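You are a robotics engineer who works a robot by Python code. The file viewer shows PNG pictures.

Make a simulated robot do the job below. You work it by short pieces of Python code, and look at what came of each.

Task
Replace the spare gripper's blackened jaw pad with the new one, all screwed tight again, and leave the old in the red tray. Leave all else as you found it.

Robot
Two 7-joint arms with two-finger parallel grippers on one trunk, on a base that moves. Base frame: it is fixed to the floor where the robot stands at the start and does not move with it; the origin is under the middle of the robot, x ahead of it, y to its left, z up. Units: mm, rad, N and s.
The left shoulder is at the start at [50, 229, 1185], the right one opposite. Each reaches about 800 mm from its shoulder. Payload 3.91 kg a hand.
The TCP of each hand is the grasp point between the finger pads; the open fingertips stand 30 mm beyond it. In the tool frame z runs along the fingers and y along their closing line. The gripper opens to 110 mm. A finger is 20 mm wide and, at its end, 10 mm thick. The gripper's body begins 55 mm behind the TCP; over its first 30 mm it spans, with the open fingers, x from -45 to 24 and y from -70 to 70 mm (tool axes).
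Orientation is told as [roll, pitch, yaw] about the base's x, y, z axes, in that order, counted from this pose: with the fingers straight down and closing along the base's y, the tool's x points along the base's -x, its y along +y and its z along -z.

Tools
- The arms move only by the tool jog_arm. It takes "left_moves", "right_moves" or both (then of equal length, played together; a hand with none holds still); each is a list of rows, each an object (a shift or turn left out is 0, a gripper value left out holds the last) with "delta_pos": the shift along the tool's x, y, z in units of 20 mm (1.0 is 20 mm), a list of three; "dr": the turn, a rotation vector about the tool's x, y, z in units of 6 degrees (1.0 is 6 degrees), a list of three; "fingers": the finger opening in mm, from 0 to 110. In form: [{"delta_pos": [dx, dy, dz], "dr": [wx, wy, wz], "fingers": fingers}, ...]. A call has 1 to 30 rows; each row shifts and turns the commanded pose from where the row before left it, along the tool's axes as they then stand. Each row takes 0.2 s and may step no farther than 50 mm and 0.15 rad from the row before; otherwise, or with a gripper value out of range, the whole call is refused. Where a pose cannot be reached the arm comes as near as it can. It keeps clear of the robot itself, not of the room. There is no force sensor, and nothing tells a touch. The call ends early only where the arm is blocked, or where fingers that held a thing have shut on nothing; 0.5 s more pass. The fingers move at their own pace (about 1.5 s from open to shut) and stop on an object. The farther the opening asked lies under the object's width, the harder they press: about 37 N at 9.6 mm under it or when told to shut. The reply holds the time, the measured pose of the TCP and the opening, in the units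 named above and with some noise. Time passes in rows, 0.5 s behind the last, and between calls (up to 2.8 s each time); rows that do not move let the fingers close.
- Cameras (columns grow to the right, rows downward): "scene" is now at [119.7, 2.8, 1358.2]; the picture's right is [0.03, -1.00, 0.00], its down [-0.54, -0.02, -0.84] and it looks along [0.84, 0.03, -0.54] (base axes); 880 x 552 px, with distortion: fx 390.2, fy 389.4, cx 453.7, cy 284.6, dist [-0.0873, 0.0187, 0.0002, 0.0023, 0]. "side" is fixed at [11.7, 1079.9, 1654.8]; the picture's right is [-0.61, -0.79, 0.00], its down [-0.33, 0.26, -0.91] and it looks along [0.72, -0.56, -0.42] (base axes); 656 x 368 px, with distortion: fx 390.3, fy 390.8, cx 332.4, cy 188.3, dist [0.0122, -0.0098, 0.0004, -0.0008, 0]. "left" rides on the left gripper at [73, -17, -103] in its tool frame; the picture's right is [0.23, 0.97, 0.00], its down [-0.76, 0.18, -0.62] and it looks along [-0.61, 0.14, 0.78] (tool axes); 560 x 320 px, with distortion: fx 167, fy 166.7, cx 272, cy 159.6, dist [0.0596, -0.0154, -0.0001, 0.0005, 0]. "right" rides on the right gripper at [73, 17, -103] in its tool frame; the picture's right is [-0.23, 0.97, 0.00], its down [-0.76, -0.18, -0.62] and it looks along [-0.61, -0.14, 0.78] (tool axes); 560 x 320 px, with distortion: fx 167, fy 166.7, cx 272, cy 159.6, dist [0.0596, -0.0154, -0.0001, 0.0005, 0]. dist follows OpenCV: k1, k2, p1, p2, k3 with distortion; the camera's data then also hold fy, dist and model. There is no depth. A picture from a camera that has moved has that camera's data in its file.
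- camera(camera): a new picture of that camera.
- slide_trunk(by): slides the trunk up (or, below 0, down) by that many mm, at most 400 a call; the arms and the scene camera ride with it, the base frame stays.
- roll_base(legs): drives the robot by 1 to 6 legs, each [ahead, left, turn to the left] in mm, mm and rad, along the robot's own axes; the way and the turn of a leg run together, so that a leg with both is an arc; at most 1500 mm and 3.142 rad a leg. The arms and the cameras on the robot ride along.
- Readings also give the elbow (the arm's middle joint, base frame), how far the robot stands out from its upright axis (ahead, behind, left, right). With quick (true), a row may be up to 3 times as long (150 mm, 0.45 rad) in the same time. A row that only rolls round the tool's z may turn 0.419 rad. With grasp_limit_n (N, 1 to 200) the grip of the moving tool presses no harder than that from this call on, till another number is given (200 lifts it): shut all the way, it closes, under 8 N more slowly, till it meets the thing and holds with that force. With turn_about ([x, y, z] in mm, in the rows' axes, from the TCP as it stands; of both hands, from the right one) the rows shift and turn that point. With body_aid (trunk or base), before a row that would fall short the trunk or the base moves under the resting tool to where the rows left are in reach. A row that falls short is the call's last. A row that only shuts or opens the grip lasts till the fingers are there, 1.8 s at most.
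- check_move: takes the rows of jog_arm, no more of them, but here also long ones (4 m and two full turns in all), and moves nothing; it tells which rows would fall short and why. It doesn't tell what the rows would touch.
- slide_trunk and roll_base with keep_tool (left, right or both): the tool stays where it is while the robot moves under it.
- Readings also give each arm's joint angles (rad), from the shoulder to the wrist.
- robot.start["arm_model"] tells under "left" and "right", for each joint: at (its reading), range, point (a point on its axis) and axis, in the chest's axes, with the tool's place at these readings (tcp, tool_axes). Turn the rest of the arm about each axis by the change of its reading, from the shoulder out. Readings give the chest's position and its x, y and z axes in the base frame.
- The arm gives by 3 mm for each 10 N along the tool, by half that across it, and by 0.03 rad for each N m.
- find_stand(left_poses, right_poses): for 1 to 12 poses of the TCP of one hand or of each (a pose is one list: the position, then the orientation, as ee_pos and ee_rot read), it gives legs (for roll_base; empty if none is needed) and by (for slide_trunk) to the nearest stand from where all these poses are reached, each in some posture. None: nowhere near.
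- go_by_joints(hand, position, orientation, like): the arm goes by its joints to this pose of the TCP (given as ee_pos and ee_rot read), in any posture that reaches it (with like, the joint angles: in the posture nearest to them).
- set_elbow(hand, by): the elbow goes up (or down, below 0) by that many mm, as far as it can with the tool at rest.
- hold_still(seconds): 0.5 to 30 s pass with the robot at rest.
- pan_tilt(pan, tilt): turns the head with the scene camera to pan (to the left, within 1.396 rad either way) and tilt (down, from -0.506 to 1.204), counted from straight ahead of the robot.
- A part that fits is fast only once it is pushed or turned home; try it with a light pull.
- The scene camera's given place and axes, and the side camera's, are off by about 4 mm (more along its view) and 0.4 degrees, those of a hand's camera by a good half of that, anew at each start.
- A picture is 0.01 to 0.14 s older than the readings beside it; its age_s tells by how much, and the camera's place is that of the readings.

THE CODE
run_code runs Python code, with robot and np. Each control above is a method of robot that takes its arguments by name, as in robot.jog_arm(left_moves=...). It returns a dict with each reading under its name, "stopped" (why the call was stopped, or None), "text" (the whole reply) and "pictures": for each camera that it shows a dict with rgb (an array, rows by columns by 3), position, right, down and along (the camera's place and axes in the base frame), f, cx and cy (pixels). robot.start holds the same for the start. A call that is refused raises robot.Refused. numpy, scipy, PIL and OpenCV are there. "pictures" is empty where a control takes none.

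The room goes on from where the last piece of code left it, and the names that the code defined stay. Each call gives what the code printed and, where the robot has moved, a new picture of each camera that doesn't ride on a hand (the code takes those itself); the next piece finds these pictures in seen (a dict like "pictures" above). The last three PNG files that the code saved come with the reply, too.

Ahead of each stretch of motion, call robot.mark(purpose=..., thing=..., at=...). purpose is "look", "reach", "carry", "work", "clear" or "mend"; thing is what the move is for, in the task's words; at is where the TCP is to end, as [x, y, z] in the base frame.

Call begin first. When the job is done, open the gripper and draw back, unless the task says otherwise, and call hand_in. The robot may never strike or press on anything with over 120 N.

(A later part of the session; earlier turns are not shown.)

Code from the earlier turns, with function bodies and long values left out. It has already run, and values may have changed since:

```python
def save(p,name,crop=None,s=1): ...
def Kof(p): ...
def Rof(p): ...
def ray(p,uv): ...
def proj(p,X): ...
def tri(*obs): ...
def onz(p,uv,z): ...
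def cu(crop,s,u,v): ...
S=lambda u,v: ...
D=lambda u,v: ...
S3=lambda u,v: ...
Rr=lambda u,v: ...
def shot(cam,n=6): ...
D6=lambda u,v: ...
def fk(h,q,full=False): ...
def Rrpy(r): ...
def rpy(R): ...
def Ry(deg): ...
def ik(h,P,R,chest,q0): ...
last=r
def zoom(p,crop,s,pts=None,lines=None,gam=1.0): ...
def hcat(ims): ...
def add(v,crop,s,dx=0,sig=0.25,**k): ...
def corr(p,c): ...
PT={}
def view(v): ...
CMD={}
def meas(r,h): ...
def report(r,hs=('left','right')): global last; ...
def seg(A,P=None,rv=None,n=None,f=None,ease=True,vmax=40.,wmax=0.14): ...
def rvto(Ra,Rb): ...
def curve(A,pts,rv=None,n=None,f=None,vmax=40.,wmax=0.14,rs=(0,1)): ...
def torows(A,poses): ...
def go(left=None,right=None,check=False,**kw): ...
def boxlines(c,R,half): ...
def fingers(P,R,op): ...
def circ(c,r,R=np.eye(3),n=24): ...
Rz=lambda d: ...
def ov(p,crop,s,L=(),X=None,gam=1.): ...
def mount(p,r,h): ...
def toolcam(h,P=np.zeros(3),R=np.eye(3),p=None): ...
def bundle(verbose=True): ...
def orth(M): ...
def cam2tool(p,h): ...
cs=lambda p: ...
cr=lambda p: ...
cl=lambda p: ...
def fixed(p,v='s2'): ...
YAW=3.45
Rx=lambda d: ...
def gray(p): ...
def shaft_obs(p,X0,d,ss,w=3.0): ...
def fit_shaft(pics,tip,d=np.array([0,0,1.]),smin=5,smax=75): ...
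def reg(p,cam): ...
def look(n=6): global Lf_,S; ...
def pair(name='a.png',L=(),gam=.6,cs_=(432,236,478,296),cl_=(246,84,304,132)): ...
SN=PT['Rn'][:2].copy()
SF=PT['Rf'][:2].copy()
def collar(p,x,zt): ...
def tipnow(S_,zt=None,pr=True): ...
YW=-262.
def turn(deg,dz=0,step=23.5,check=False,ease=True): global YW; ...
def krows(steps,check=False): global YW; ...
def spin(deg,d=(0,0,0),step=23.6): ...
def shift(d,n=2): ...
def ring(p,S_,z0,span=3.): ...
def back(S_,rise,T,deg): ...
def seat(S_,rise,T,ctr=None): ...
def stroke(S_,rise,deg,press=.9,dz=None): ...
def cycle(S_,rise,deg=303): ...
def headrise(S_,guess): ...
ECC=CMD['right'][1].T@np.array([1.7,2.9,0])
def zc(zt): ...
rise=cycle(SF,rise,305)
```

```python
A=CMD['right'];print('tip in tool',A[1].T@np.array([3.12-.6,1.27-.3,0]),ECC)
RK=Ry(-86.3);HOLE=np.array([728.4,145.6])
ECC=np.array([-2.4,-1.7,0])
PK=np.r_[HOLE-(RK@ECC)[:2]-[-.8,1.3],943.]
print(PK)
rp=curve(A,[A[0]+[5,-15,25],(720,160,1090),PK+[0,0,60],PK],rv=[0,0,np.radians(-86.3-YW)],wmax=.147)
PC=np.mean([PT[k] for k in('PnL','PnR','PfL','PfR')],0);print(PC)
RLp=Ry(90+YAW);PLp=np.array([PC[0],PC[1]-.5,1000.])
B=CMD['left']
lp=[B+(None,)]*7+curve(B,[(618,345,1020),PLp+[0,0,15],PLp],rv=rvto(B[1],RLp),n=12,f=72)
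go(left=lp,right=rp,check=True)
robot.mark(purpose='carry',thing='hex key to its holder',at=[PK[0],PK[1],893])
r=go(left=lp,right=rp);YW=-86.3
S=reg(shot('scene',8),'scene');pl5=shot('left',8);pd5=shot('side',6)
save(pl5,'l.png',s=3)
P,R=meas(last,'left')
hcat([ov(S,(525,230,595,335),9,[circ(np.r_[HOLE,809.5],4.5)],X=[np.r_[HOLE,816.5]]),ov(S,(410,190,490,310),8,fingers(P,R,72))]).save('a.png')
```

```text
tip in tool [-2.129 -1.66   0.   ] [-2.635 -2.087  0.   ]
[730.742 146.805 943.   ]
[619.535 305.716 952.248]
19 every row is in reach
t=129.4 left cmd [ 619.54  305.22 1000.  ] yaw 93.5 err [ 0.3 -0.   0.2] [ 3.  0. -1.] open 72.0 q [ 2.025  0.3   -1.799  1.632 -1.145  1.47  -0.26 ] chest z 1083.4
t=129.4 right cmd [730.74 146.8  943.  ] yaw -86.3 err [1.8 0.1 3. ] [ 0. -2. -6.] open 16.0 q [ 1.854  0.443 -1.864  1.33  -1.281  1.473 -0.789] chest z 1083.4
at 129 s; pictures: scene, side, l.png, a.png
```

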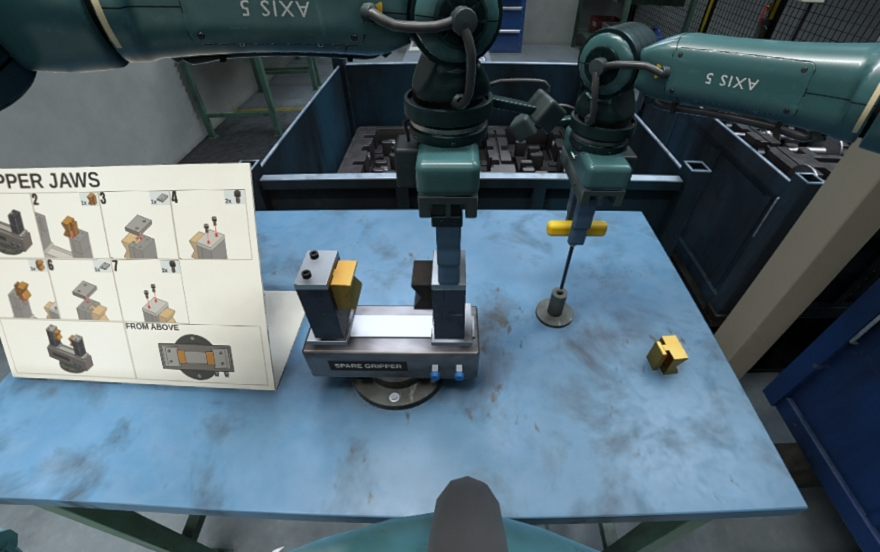

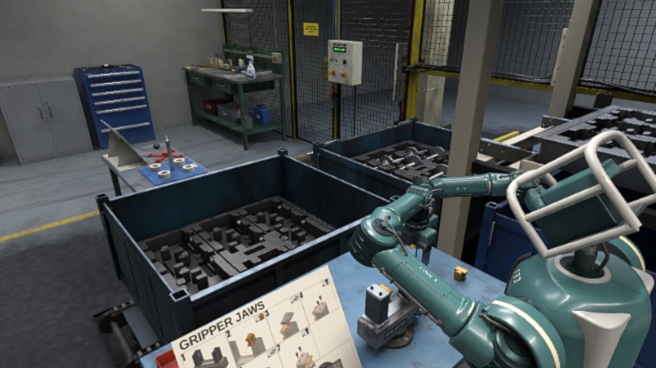

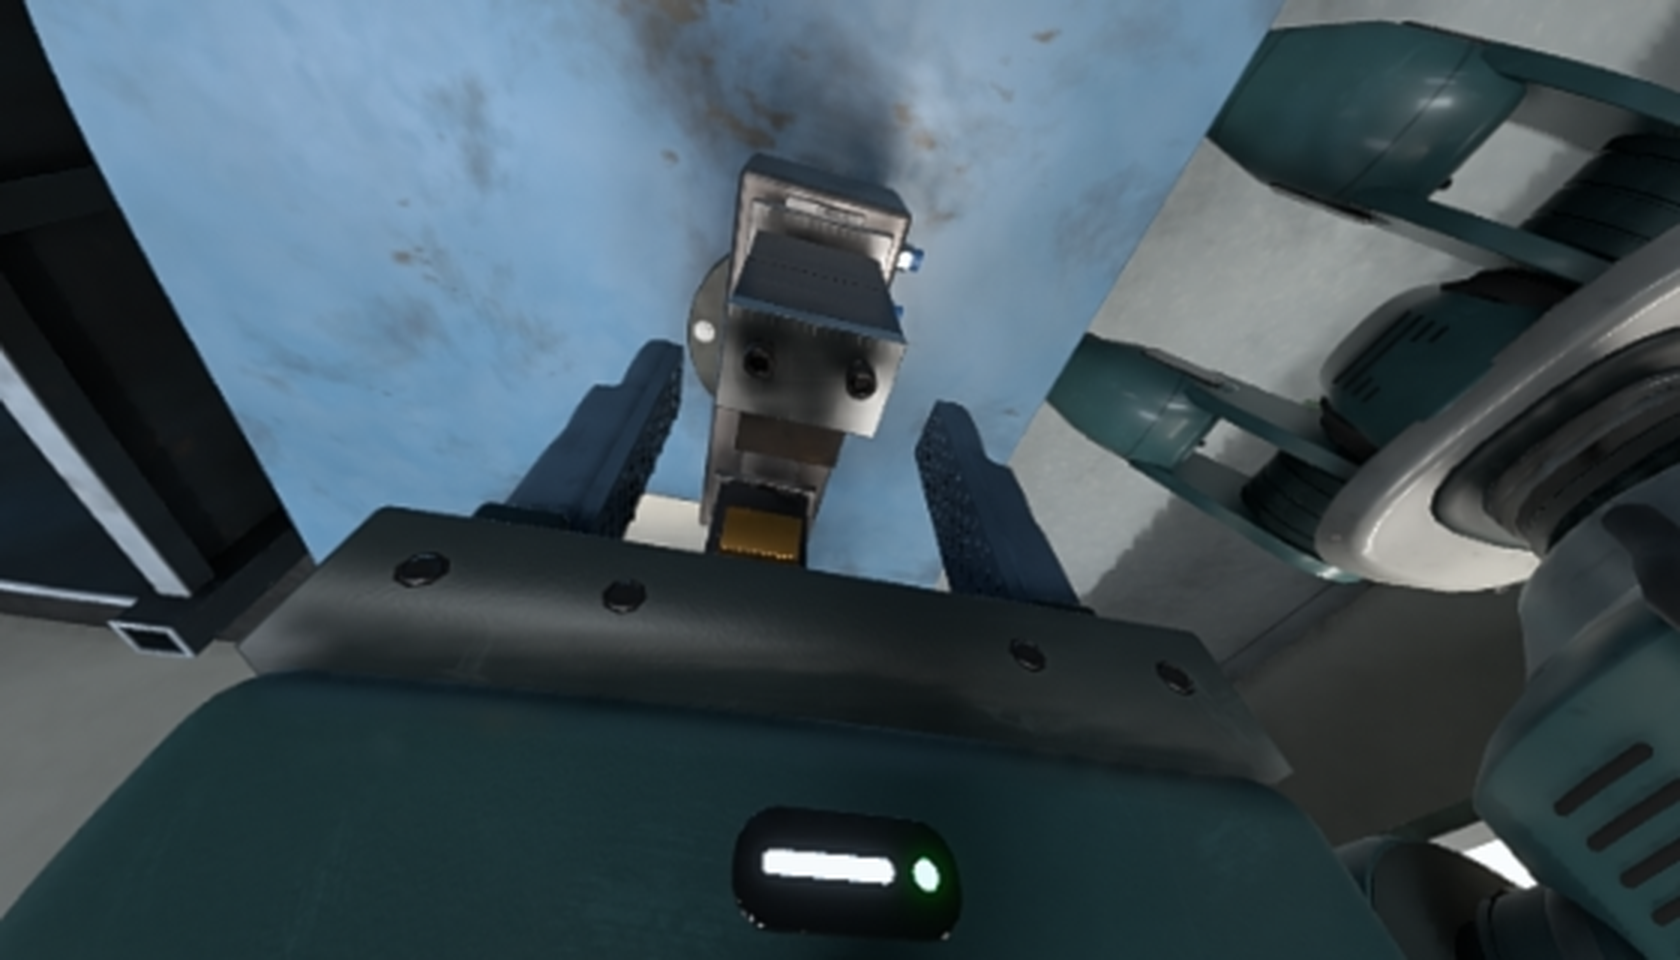

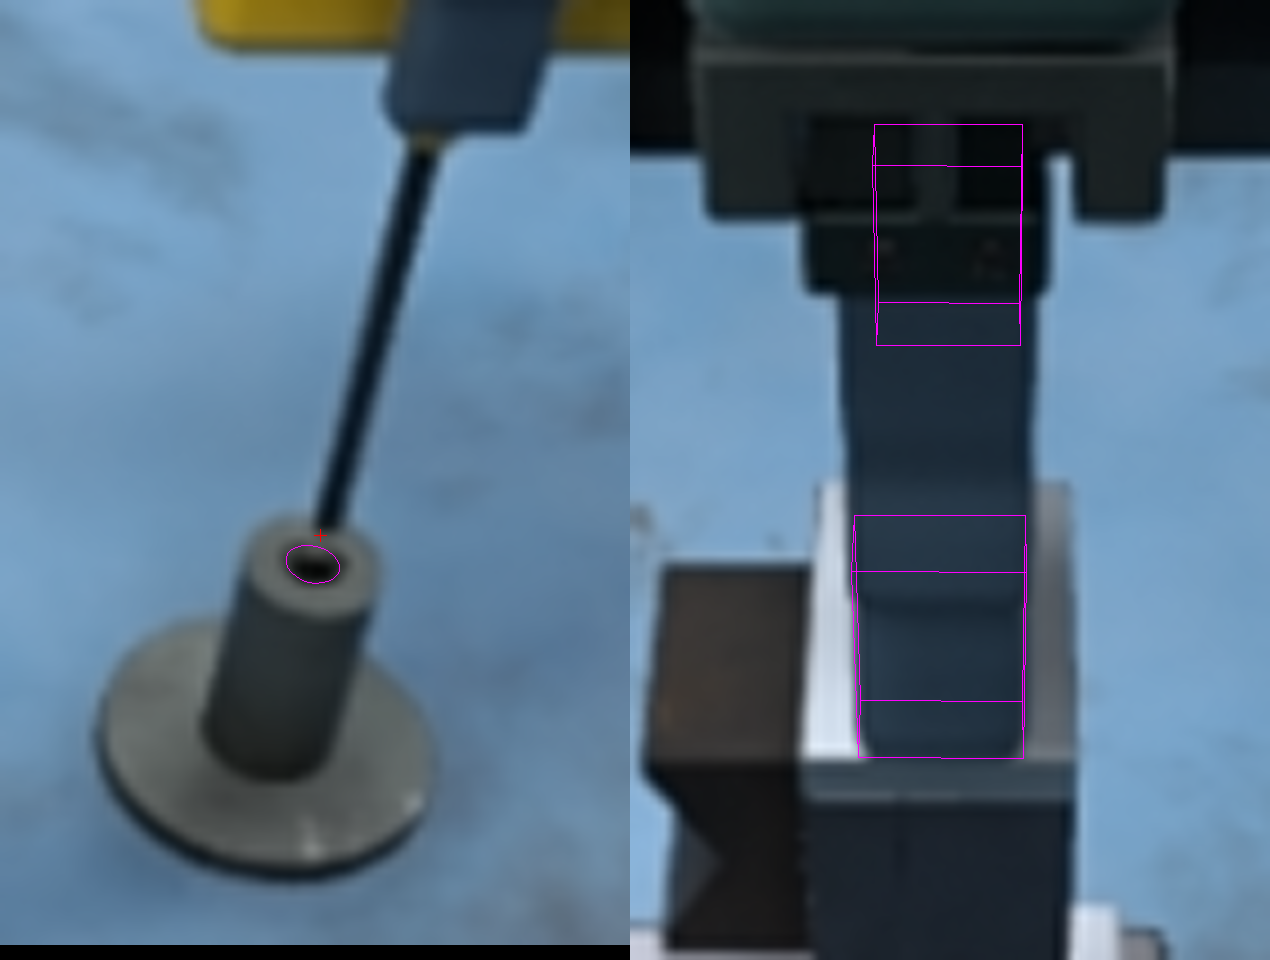

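```python
h=onz(S,cu((525,230),9,313,566),809.5);print('hole',h)
for z in(817.5,819,820.5):print(onz(S,cu((525,230),9,326.5,522),z)-h)
pr5=shot('right',6);print(cam2tool(pr5,'right')[0]-CMD['right'][0],cam2tool(pl5,'left')[0]-CMD['left'][0])
PLATE=boxlines(PC-[0,0,3],Rz(YAW),[28,18,3])
hcat([ov(cl(pl5),(210,65,330,165),9,PLATE+fingers(*cam2tool(pl5,'left'),72),gam=.6),ov(cr(pr5),(245,55,305,125),10,[circ(PT['hbase'],30)])]).save('a.png')
zoom(pl5,(225,70,315,165),13,gam=.6).save('b.png')
```

```text
hole [727.964 145.584 809.5  ]
[ 2.683 -1.103  8.   ]
[ 1.165 -0.616  9.5  ]
[-0.352 -0.128 11.   ]
[0.774 0.152 1.304] [-0.661 -0.25  -0.094]
at 129 s; pictures: a.png, b.png
```

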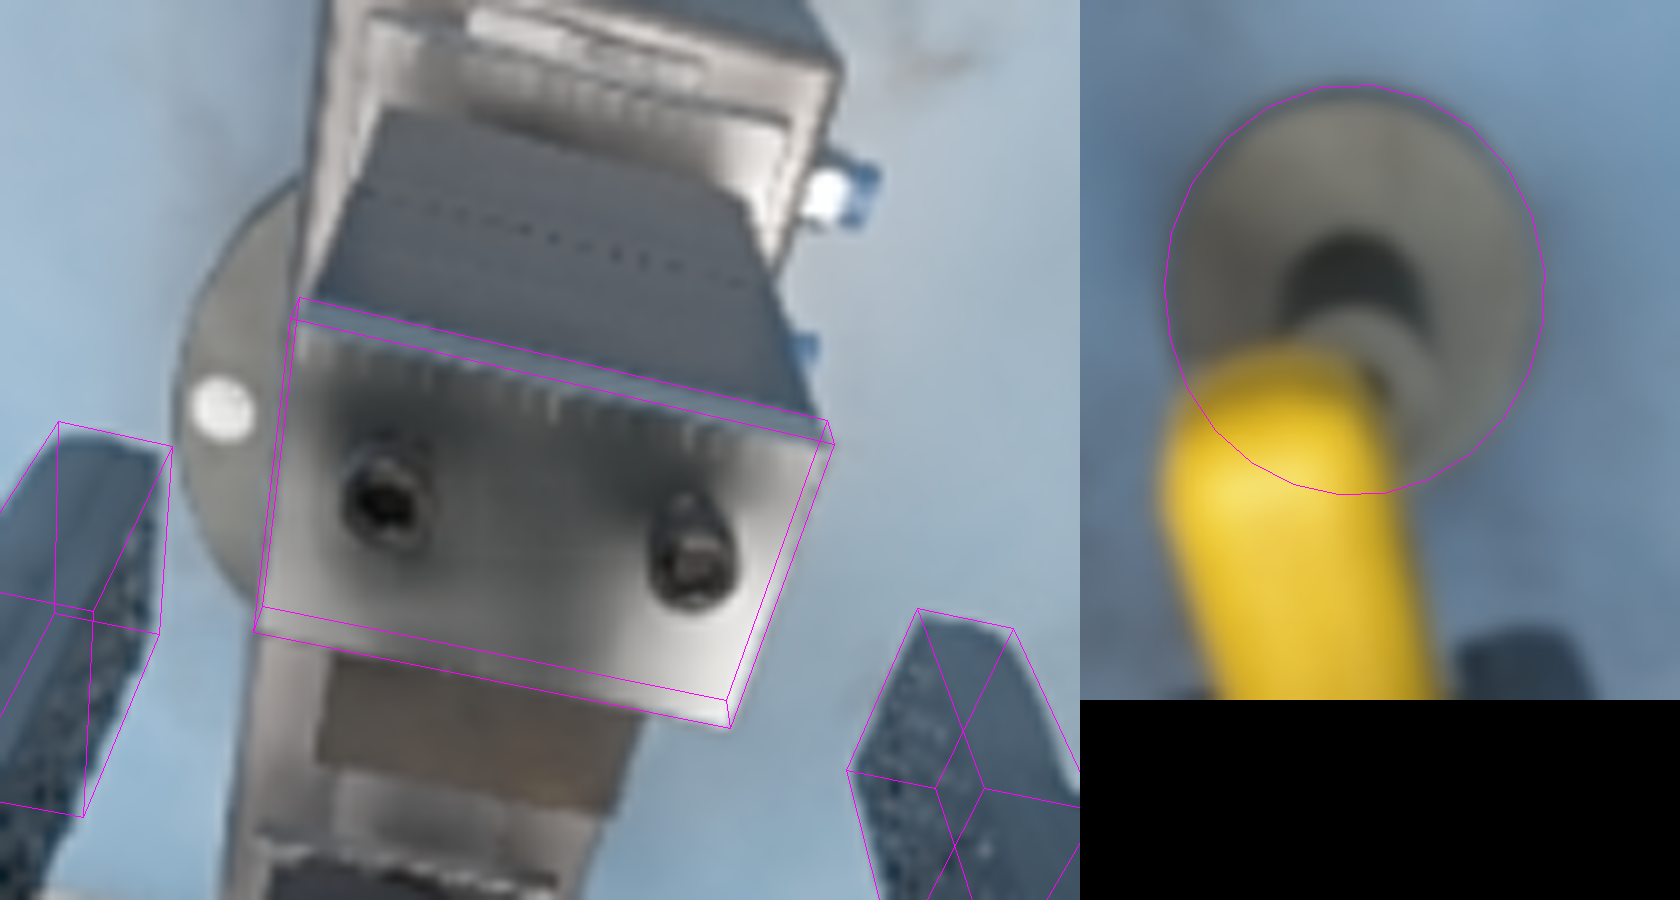

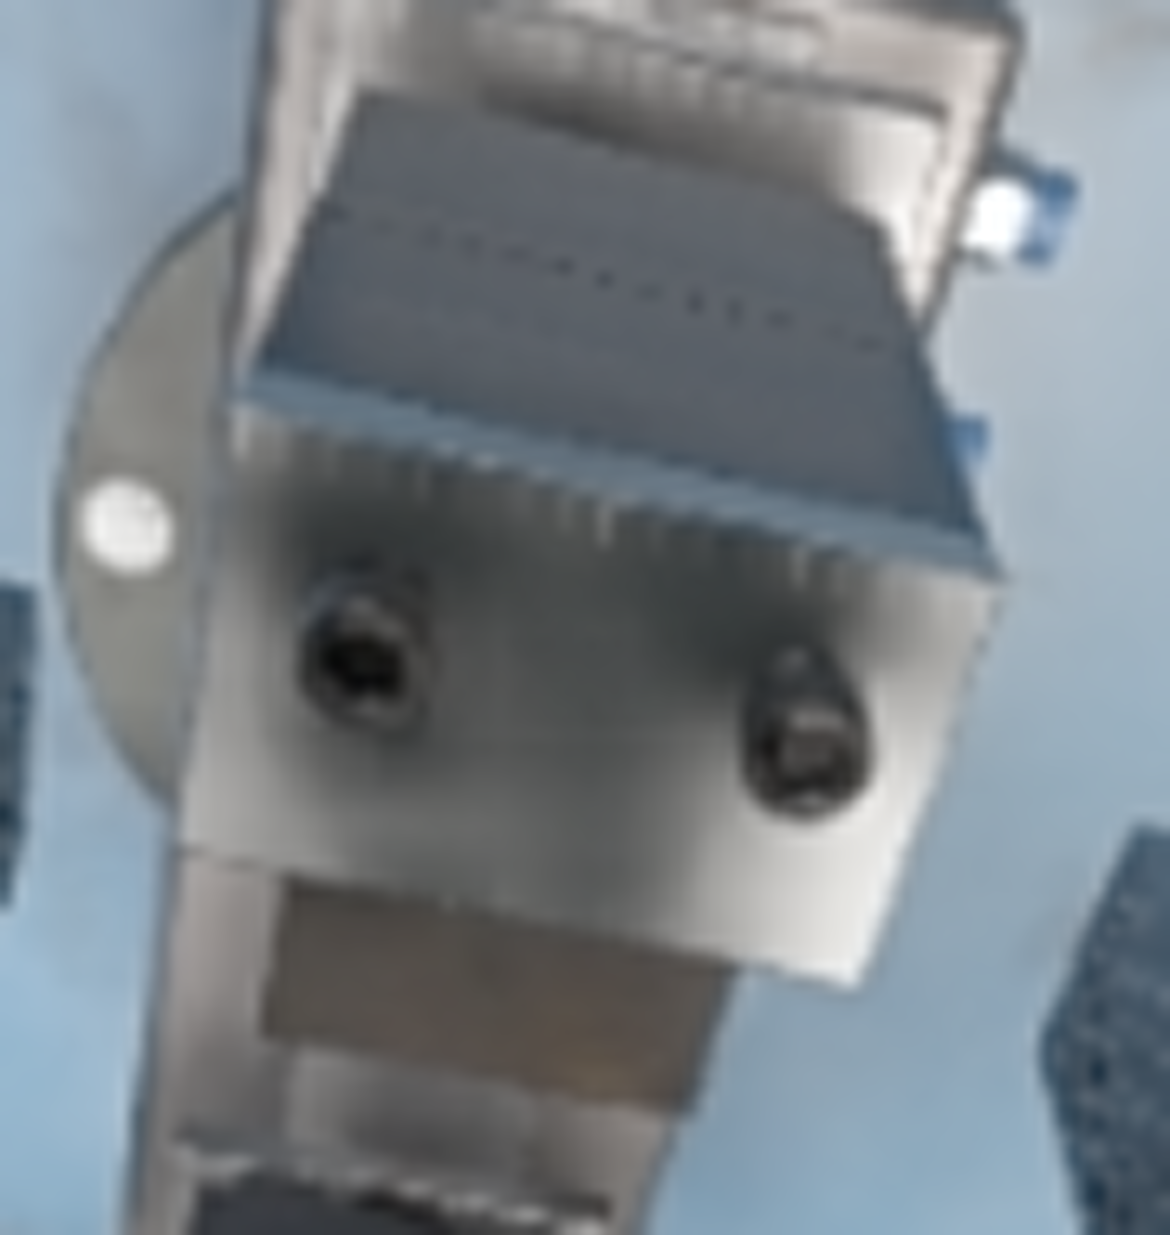

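```python
A=CMD['right'];B=CMD['left']
rp=seg(A,A[0]+[-2,.9,-5],n=2)
rp+=seg(rp[-1],rp[-1][0]+[0,0,-9],n=3,ease=False)
lp=seg(B,B[0]+[0,0,-22.3],n=5,f=62)
r=go(left=lp,right=rp)
S=reg(shot('scene',8),'scene');pl6=shot('left',8);pr_=shot('right',1)
print(cam2tool(pr_,'right')[0]-CMD['right'][0],cam2tool(pl6,'left')[0]-CMD['left'][0])
P,R=CMD['left']
hcat([ov(S,(525,230,595,335),9,[circ(np.r_[HOLE,809.5],4.5)]),ov(S,(420,240,480,315),13,fingers(P,R,62)[:24],gam=.7)]).save('a.png')
hcat([ov(cl(pl6),(210,65,330,175),8,PLATE,gam=.6),zoom(S,(420,265,480,315),16,gam=.6)]).save('b.png')
```

```text
t=130.9 left cmd [619.54 305.22 977.7 ] yaw 93.5 err [ 0.3 -0.9 -1.9] [ 3.  0. -1.] open 62.2 q [ 1.99   0.3   -1.822  1.653 -1.182  1.431 -0.244] chest z 1083.3
t=130.9 right cmd [728.74 147.7  929.  ] yaw -86.3 err [ 0.6 -0.7  1.5] [ 0. -4. -3.] open 16.0 q [ 1.836  0.45  -1.874  1.358 -1.302  1.442 -0.771] chest z 1083.3
[-0.785  1.219  1.286] [ 0.344 -0.278 -1.736]
at 131 s; pictures: scene, side, a.png, b.png
```

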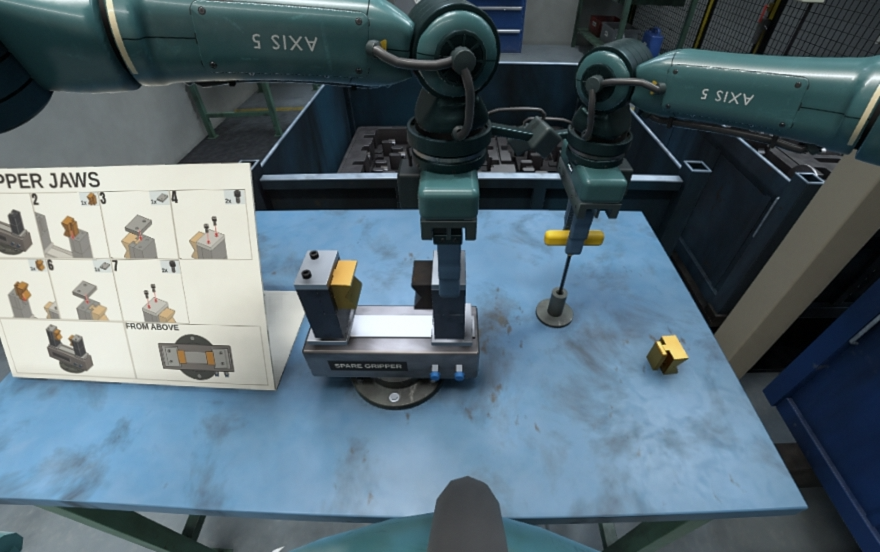

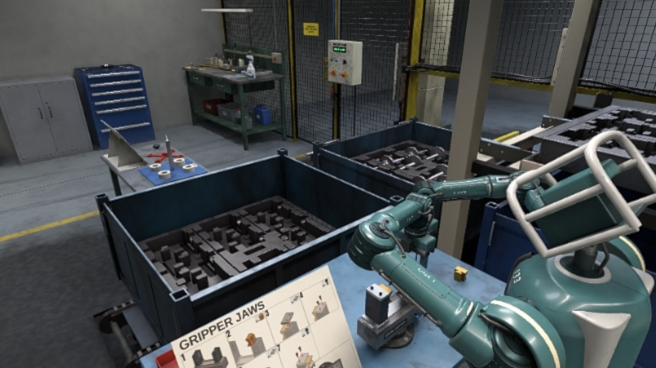

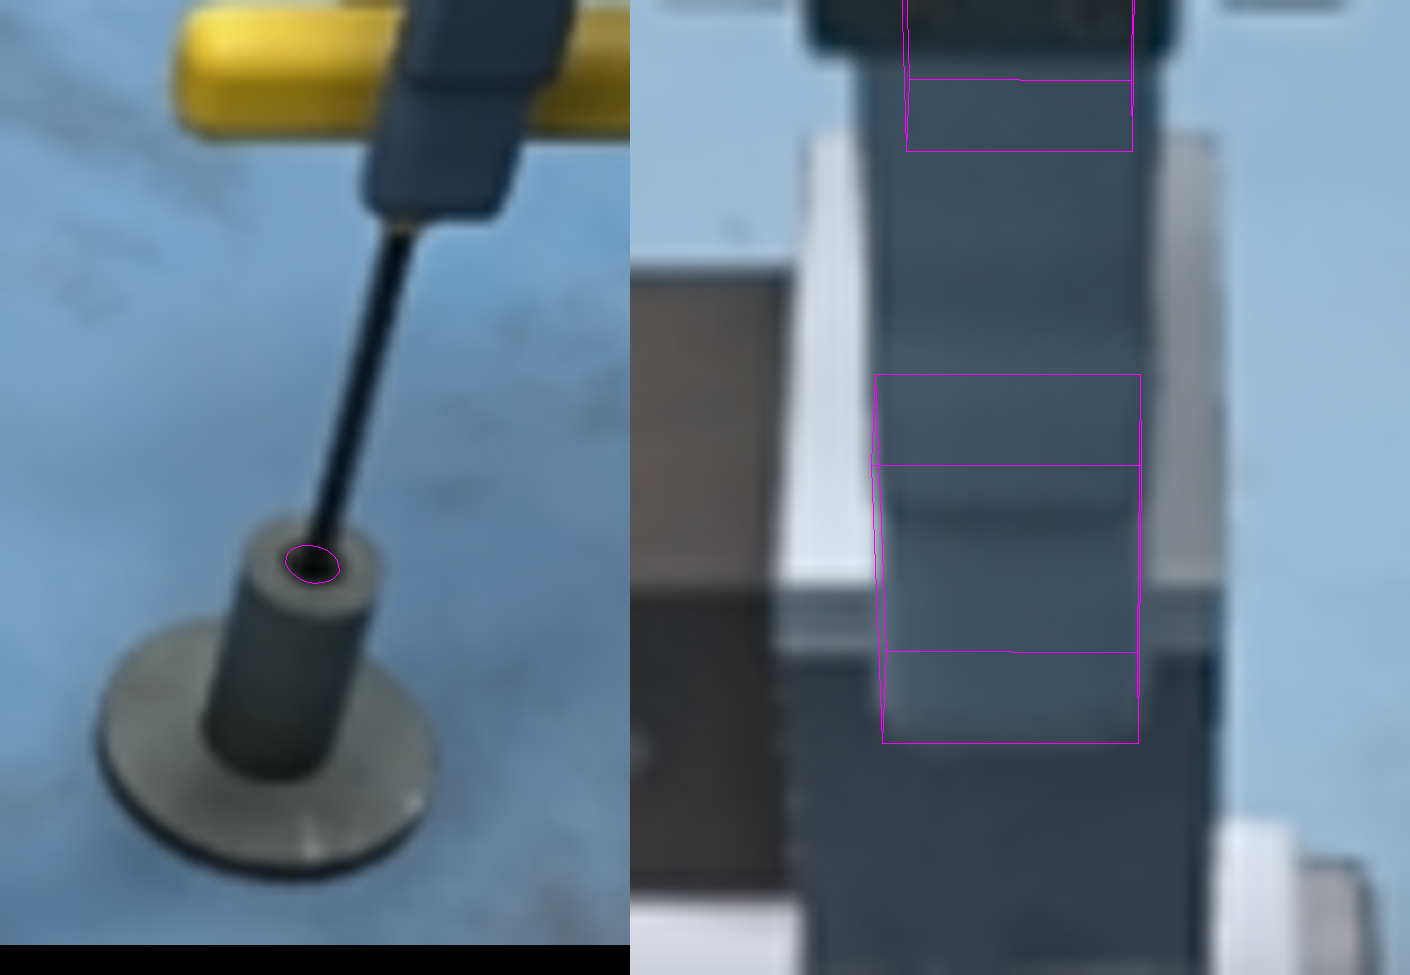

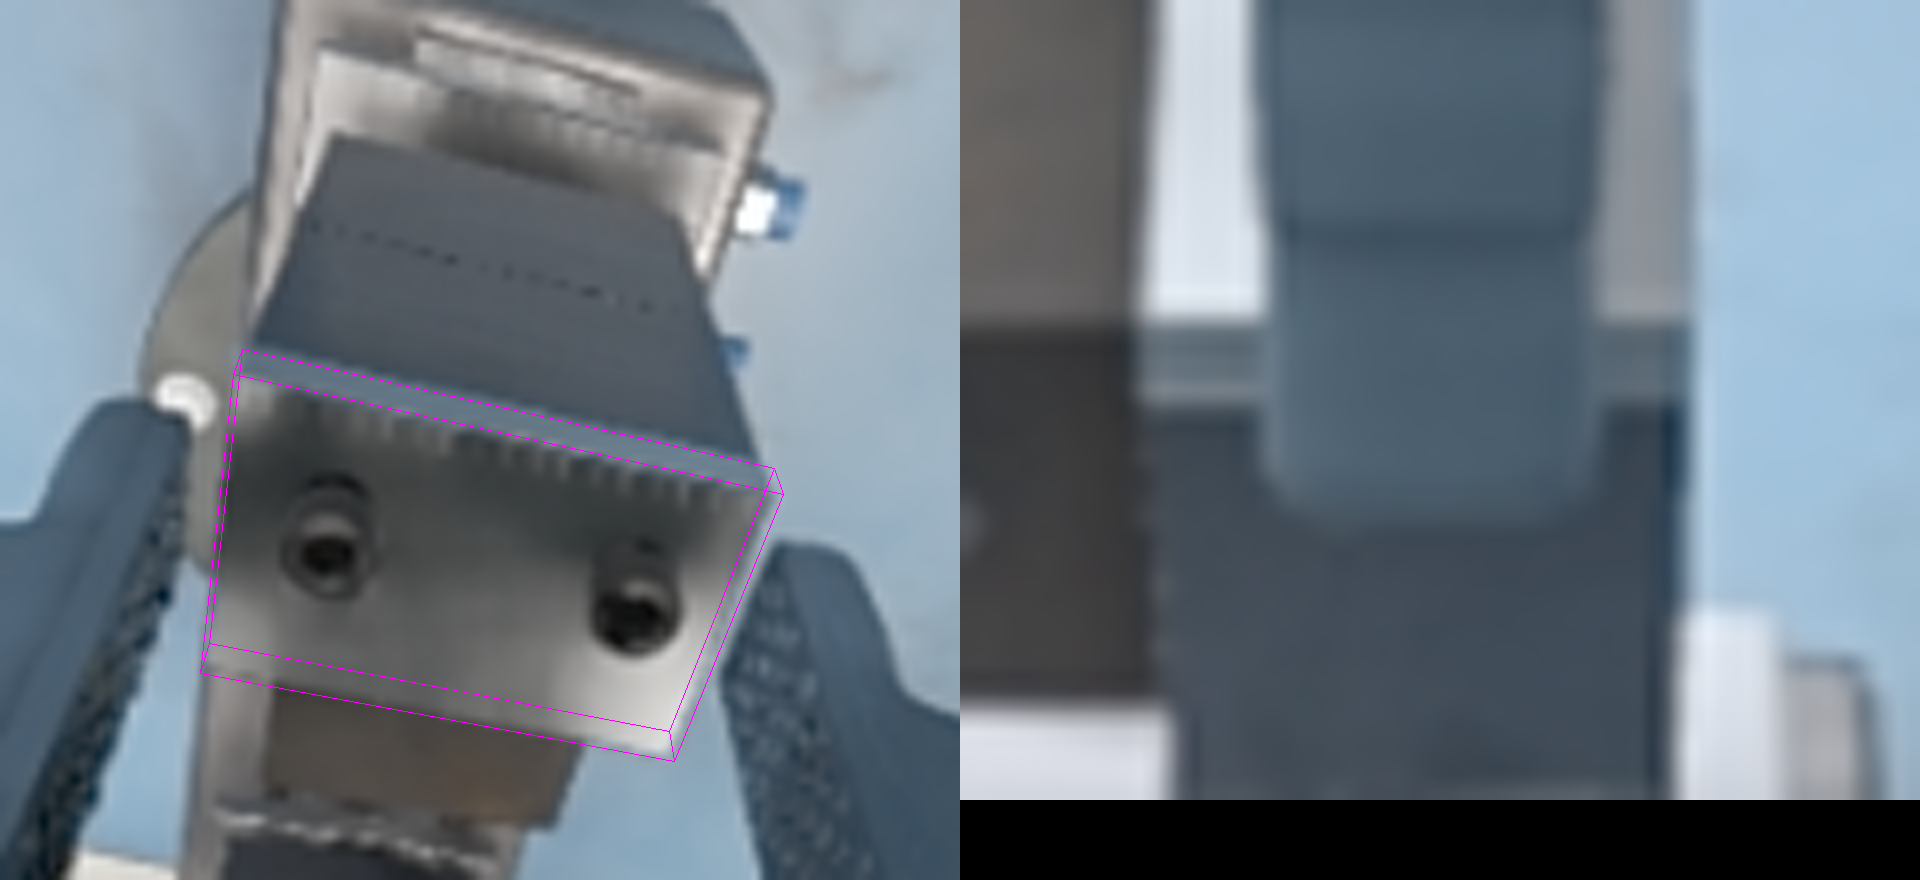

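```python
A=CMD['right'];B=CMD['left']
rp=seg(A,[728.9,146.6,892.3],n=4);rp+=[rp[-1]]+[rp[-1][:2]+(40,)]
lp=seg(B,B[0]+[-.3,.3,1.1],n=1);lp+=[lp[-1]]*4+[lp[-1][:2]+(0,)]
r=go(left=lp,right=rp)
S=reg(shot('scene',8),'scene');pl7=shot('left',8);print(cam2tool(pl7,'left')[0]-CMD['left'][0])
PLATEGRIP=CMD['left'];S7=S;r7=last
hcat([ov(S,(525,230,605,335),9,boxlines(PT['key'],Rz(3.4),[8,39,8])),zoom(S,(420,265,480,315),16,gam=.6)]).save('a.png')
ov(cl(pl7),(210,65,330,175),8,PLATE,gam=.6).save('b.png')
```

```text
t=133.0 left cmd [619.24 305.52 978.8 ] yaw 93.5 err [-0.5 -0.6 -1.7] [ 3.  0. -1.] open 55.5 q [ 1.991  0.3   -1.82   1.655 -1.182  1.431 -0.243] chest z 1083.4
t=133.0 right cmd [728.9 146.6 892.3] yaw -86.3 err [-0.2  1.9  1.2] [0. 0. 0.] open 40.0 q [ 1.77   0.445 -1.894  1.353 -1.339  1.386 -0.77 ] chest z 1083.4
[-0.725 -1.076 -0.75 ]
at 133 s; pictures: scene, side, a.png, b.png
```

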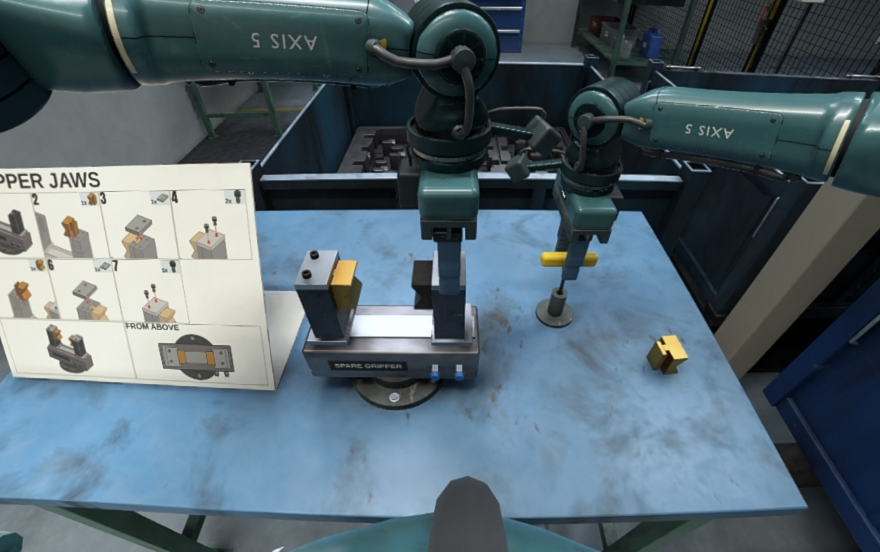

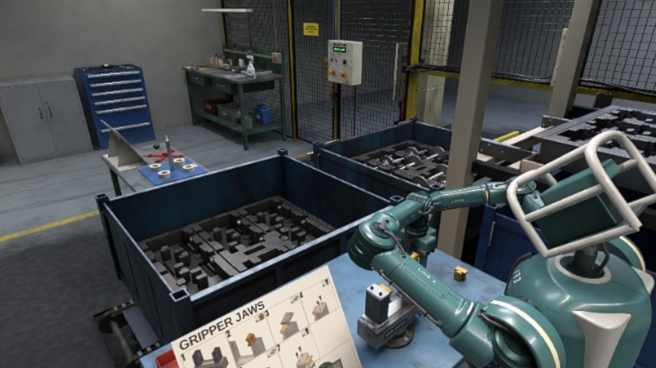

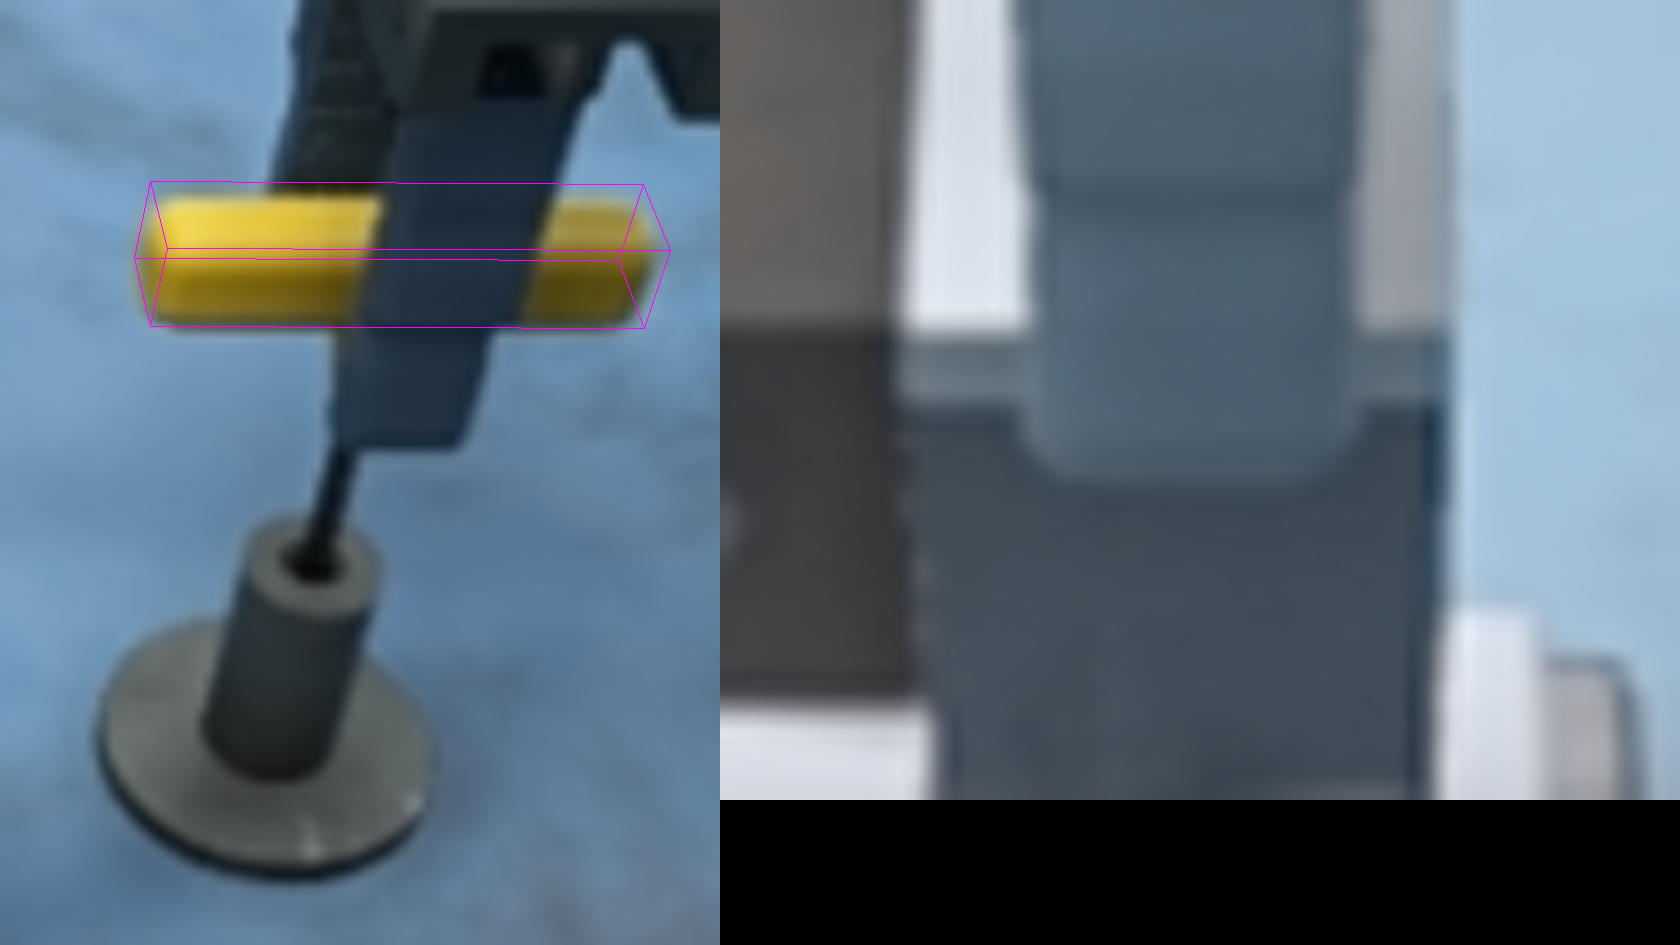

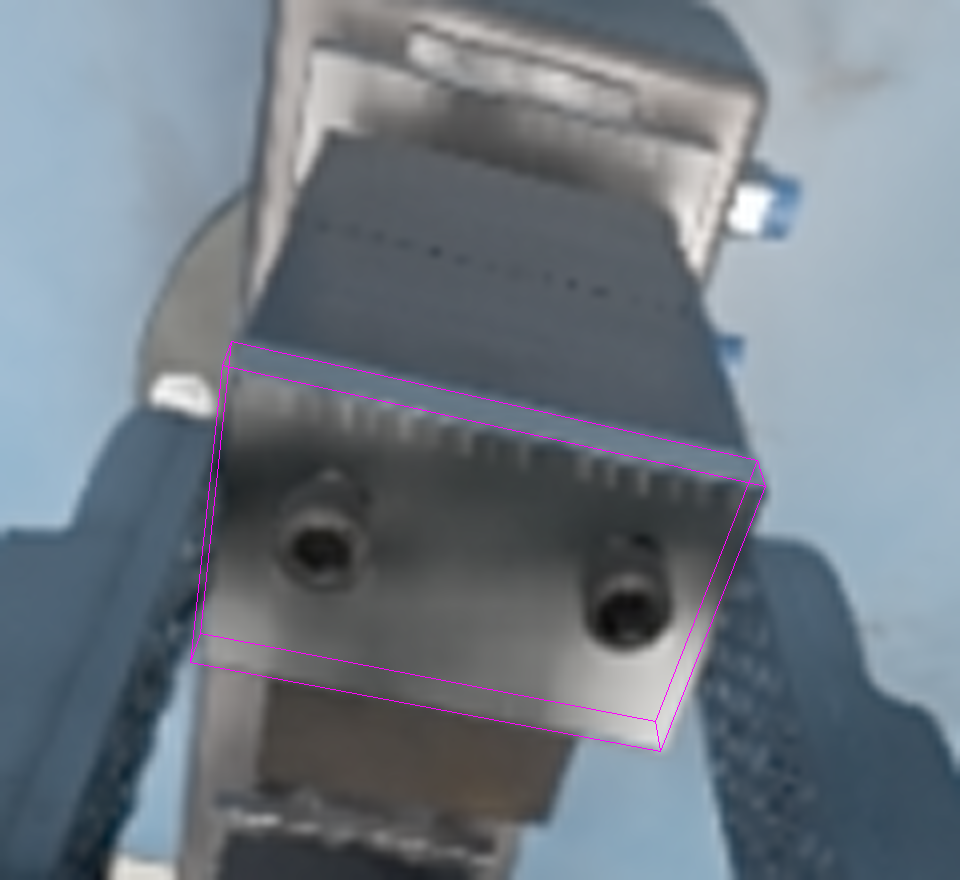

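```python
A=CMD['right'];B=CMD['left']
robot.mark(purpose='work',thing='cover plate with its screws: lift off',at=list(B[0]+[0,0,9]))
rp=seg(A,A[0]+[0,0,45],n=5,f=50)
lp=seg(B,B[0]+[0,0,9],n=5)
r=go(left=lp,right=rp)
S=reg(shot('scene',8),'scene');pl8=shot('left',8);print(cam2tool(pl8,'left')[0]-CMD['left'][0])
hcat([zoom(pl8,(210,65,330,175),8,gam=.6),zoom(S,(410,240,480,305),13,gam=.6)]).save('a.png')
```

```text
t=134.4 left cmd [619.24 305.52 987.8 ] yaw 93.5 err [-0.3 -0.1 -0.3] [ 2.  0. -1.] open 55.5 q [ 2.014  0.298 -1.824  1.644 -1.155  1.438 -0.257] chest z 1083.3
t=134.4 right cmd [728.9 146.6 937.3] yaw -86.3 err [0.5 0.3 1. ] [0. 0. 0.] open 50.2 q [ 1.836  0.452 -1.855  1.347 -1.299  1.468 -0.778] chest z 1083.3
[ 1.197 -0.142 -1.121]
at 134 s; pictures: scene, side, a.png
```

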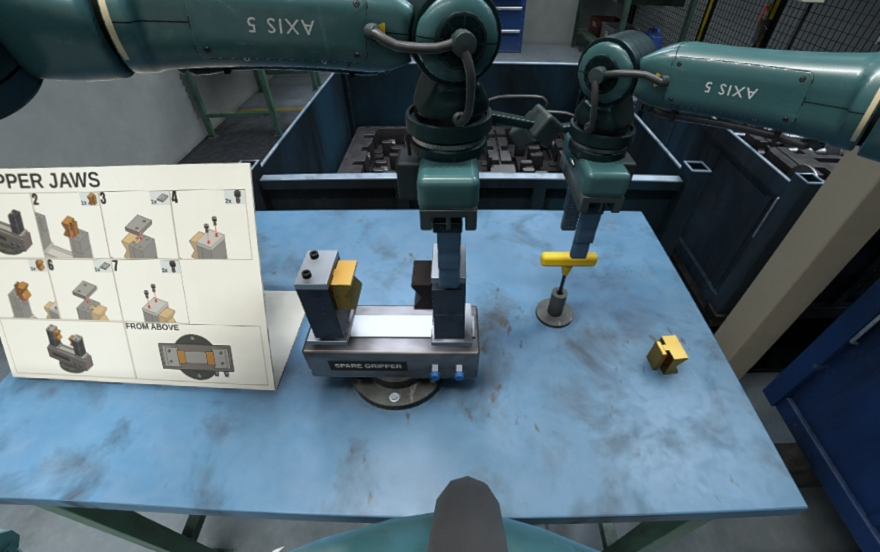

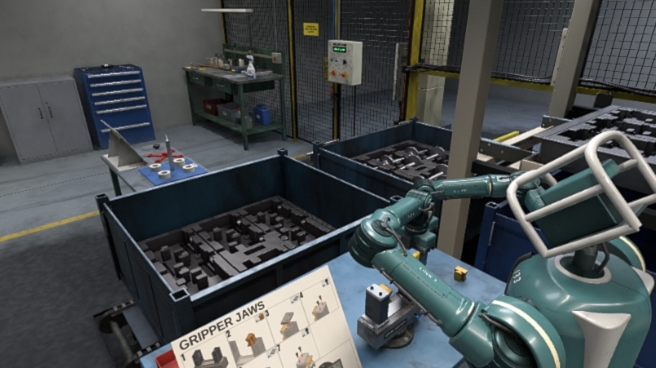

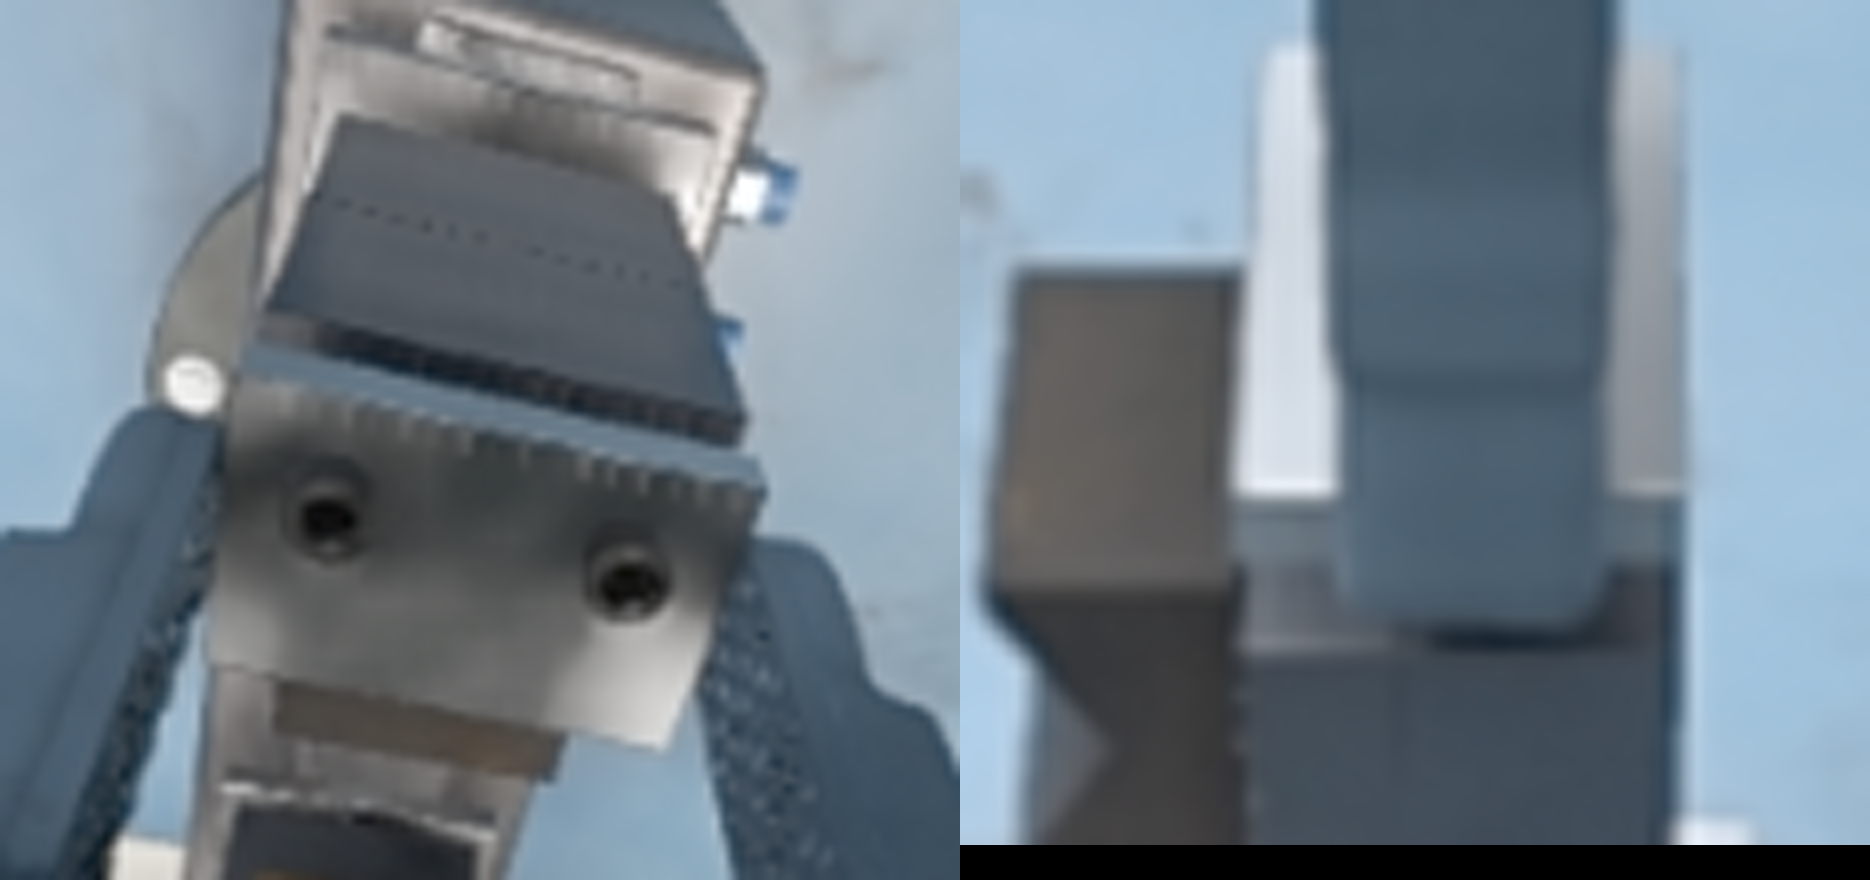

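```python
def zon(p,uv,xy):
    o,d=ray(p,uv);t=((np.array(xy)-o[:2])@d[:2])/(d[:2]@d[:2]);return o+d*t
print('old pad bottom',zon(view('s2'),cu((400,240),12,174,832),PT['OnL'][:2]),'plate bottom',zon(view('s2'),cu((400,240),12,790,601),PT['PnR'][:2]))
print('new pad bottom',zon(view('s2'),cu((640,325),12,1240-960,599),PT['NnL'][:2]),zon(view('s2'),cu((640,325),12,1416-960,578),PT['NnR'][:2]))
A=CMD['right'];B=CMD['left']
lp=curve(B,[B[0]+[0,0,35],(615,380,1030),(570,575,1020)],vmax=30)
PO=np.array([617.7,337.3,954.]);RO=Ry(-90+YAW)
rp=[A+(None,)]*2+curve(A,[A[0]+[0,0,60],(660,260,1030),PO+[0,0,70],PO+[0,0,38]],rv=rvto(A[1],RO),n=len(lp)+1,f=58)
go(left=lp,right=rp,check=True)
robot.mark(purpose='reach',thing='blackened jaw pad',at=list(PO))
r=go(left=lp,right=rp)
S=reg(shot('scene',8),'scene');pr9=shot('right',8);print(cam2tool(pr9,'right')[0]-CMD['right'][0]);S9=S
OLD=boxlines([618.1,334.8,923.1],Rz(YAW),[20,11,20])
hcat([ov(cr(pr9),(220,65,340,175),8,OLD+fingers(*cam2tool(pr9,'right'),58),gam=.6),zoom(S,(400,235,480,315),12,gam=.6)]).save('a.png')
```

```text
old pad bottom [597.67  344.236 904.739] plate bottom [592.83  286.519 944.642]
new pad bottom [620.147   0.597 760.505] [623.076 -21.298 761.904]
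14 every row is in reach
t=137.8 left cmd [ 570.  575. 1020.] yaw 93.5 err [-0.9  0.6 -0.8] [ 2.  0. -1.] open 55.5 q [ 2.168  1.14  -1.857  2.002 -1.244  1.707 -0.67 ] chest z 1083.6
t=137.8 right cmd [617.7 337.3 992. ] yaw -86.5 err [0.1 1.9 0.6] [0. 0. 5.] open 58.0 q [ 1.97   0.058 -1.758  1.426 -1.15   1.478 -0.314] chest z 1083.6
[-0.278  2.448  1.201]
at 138 s; pictures: scene, side, a.png
```

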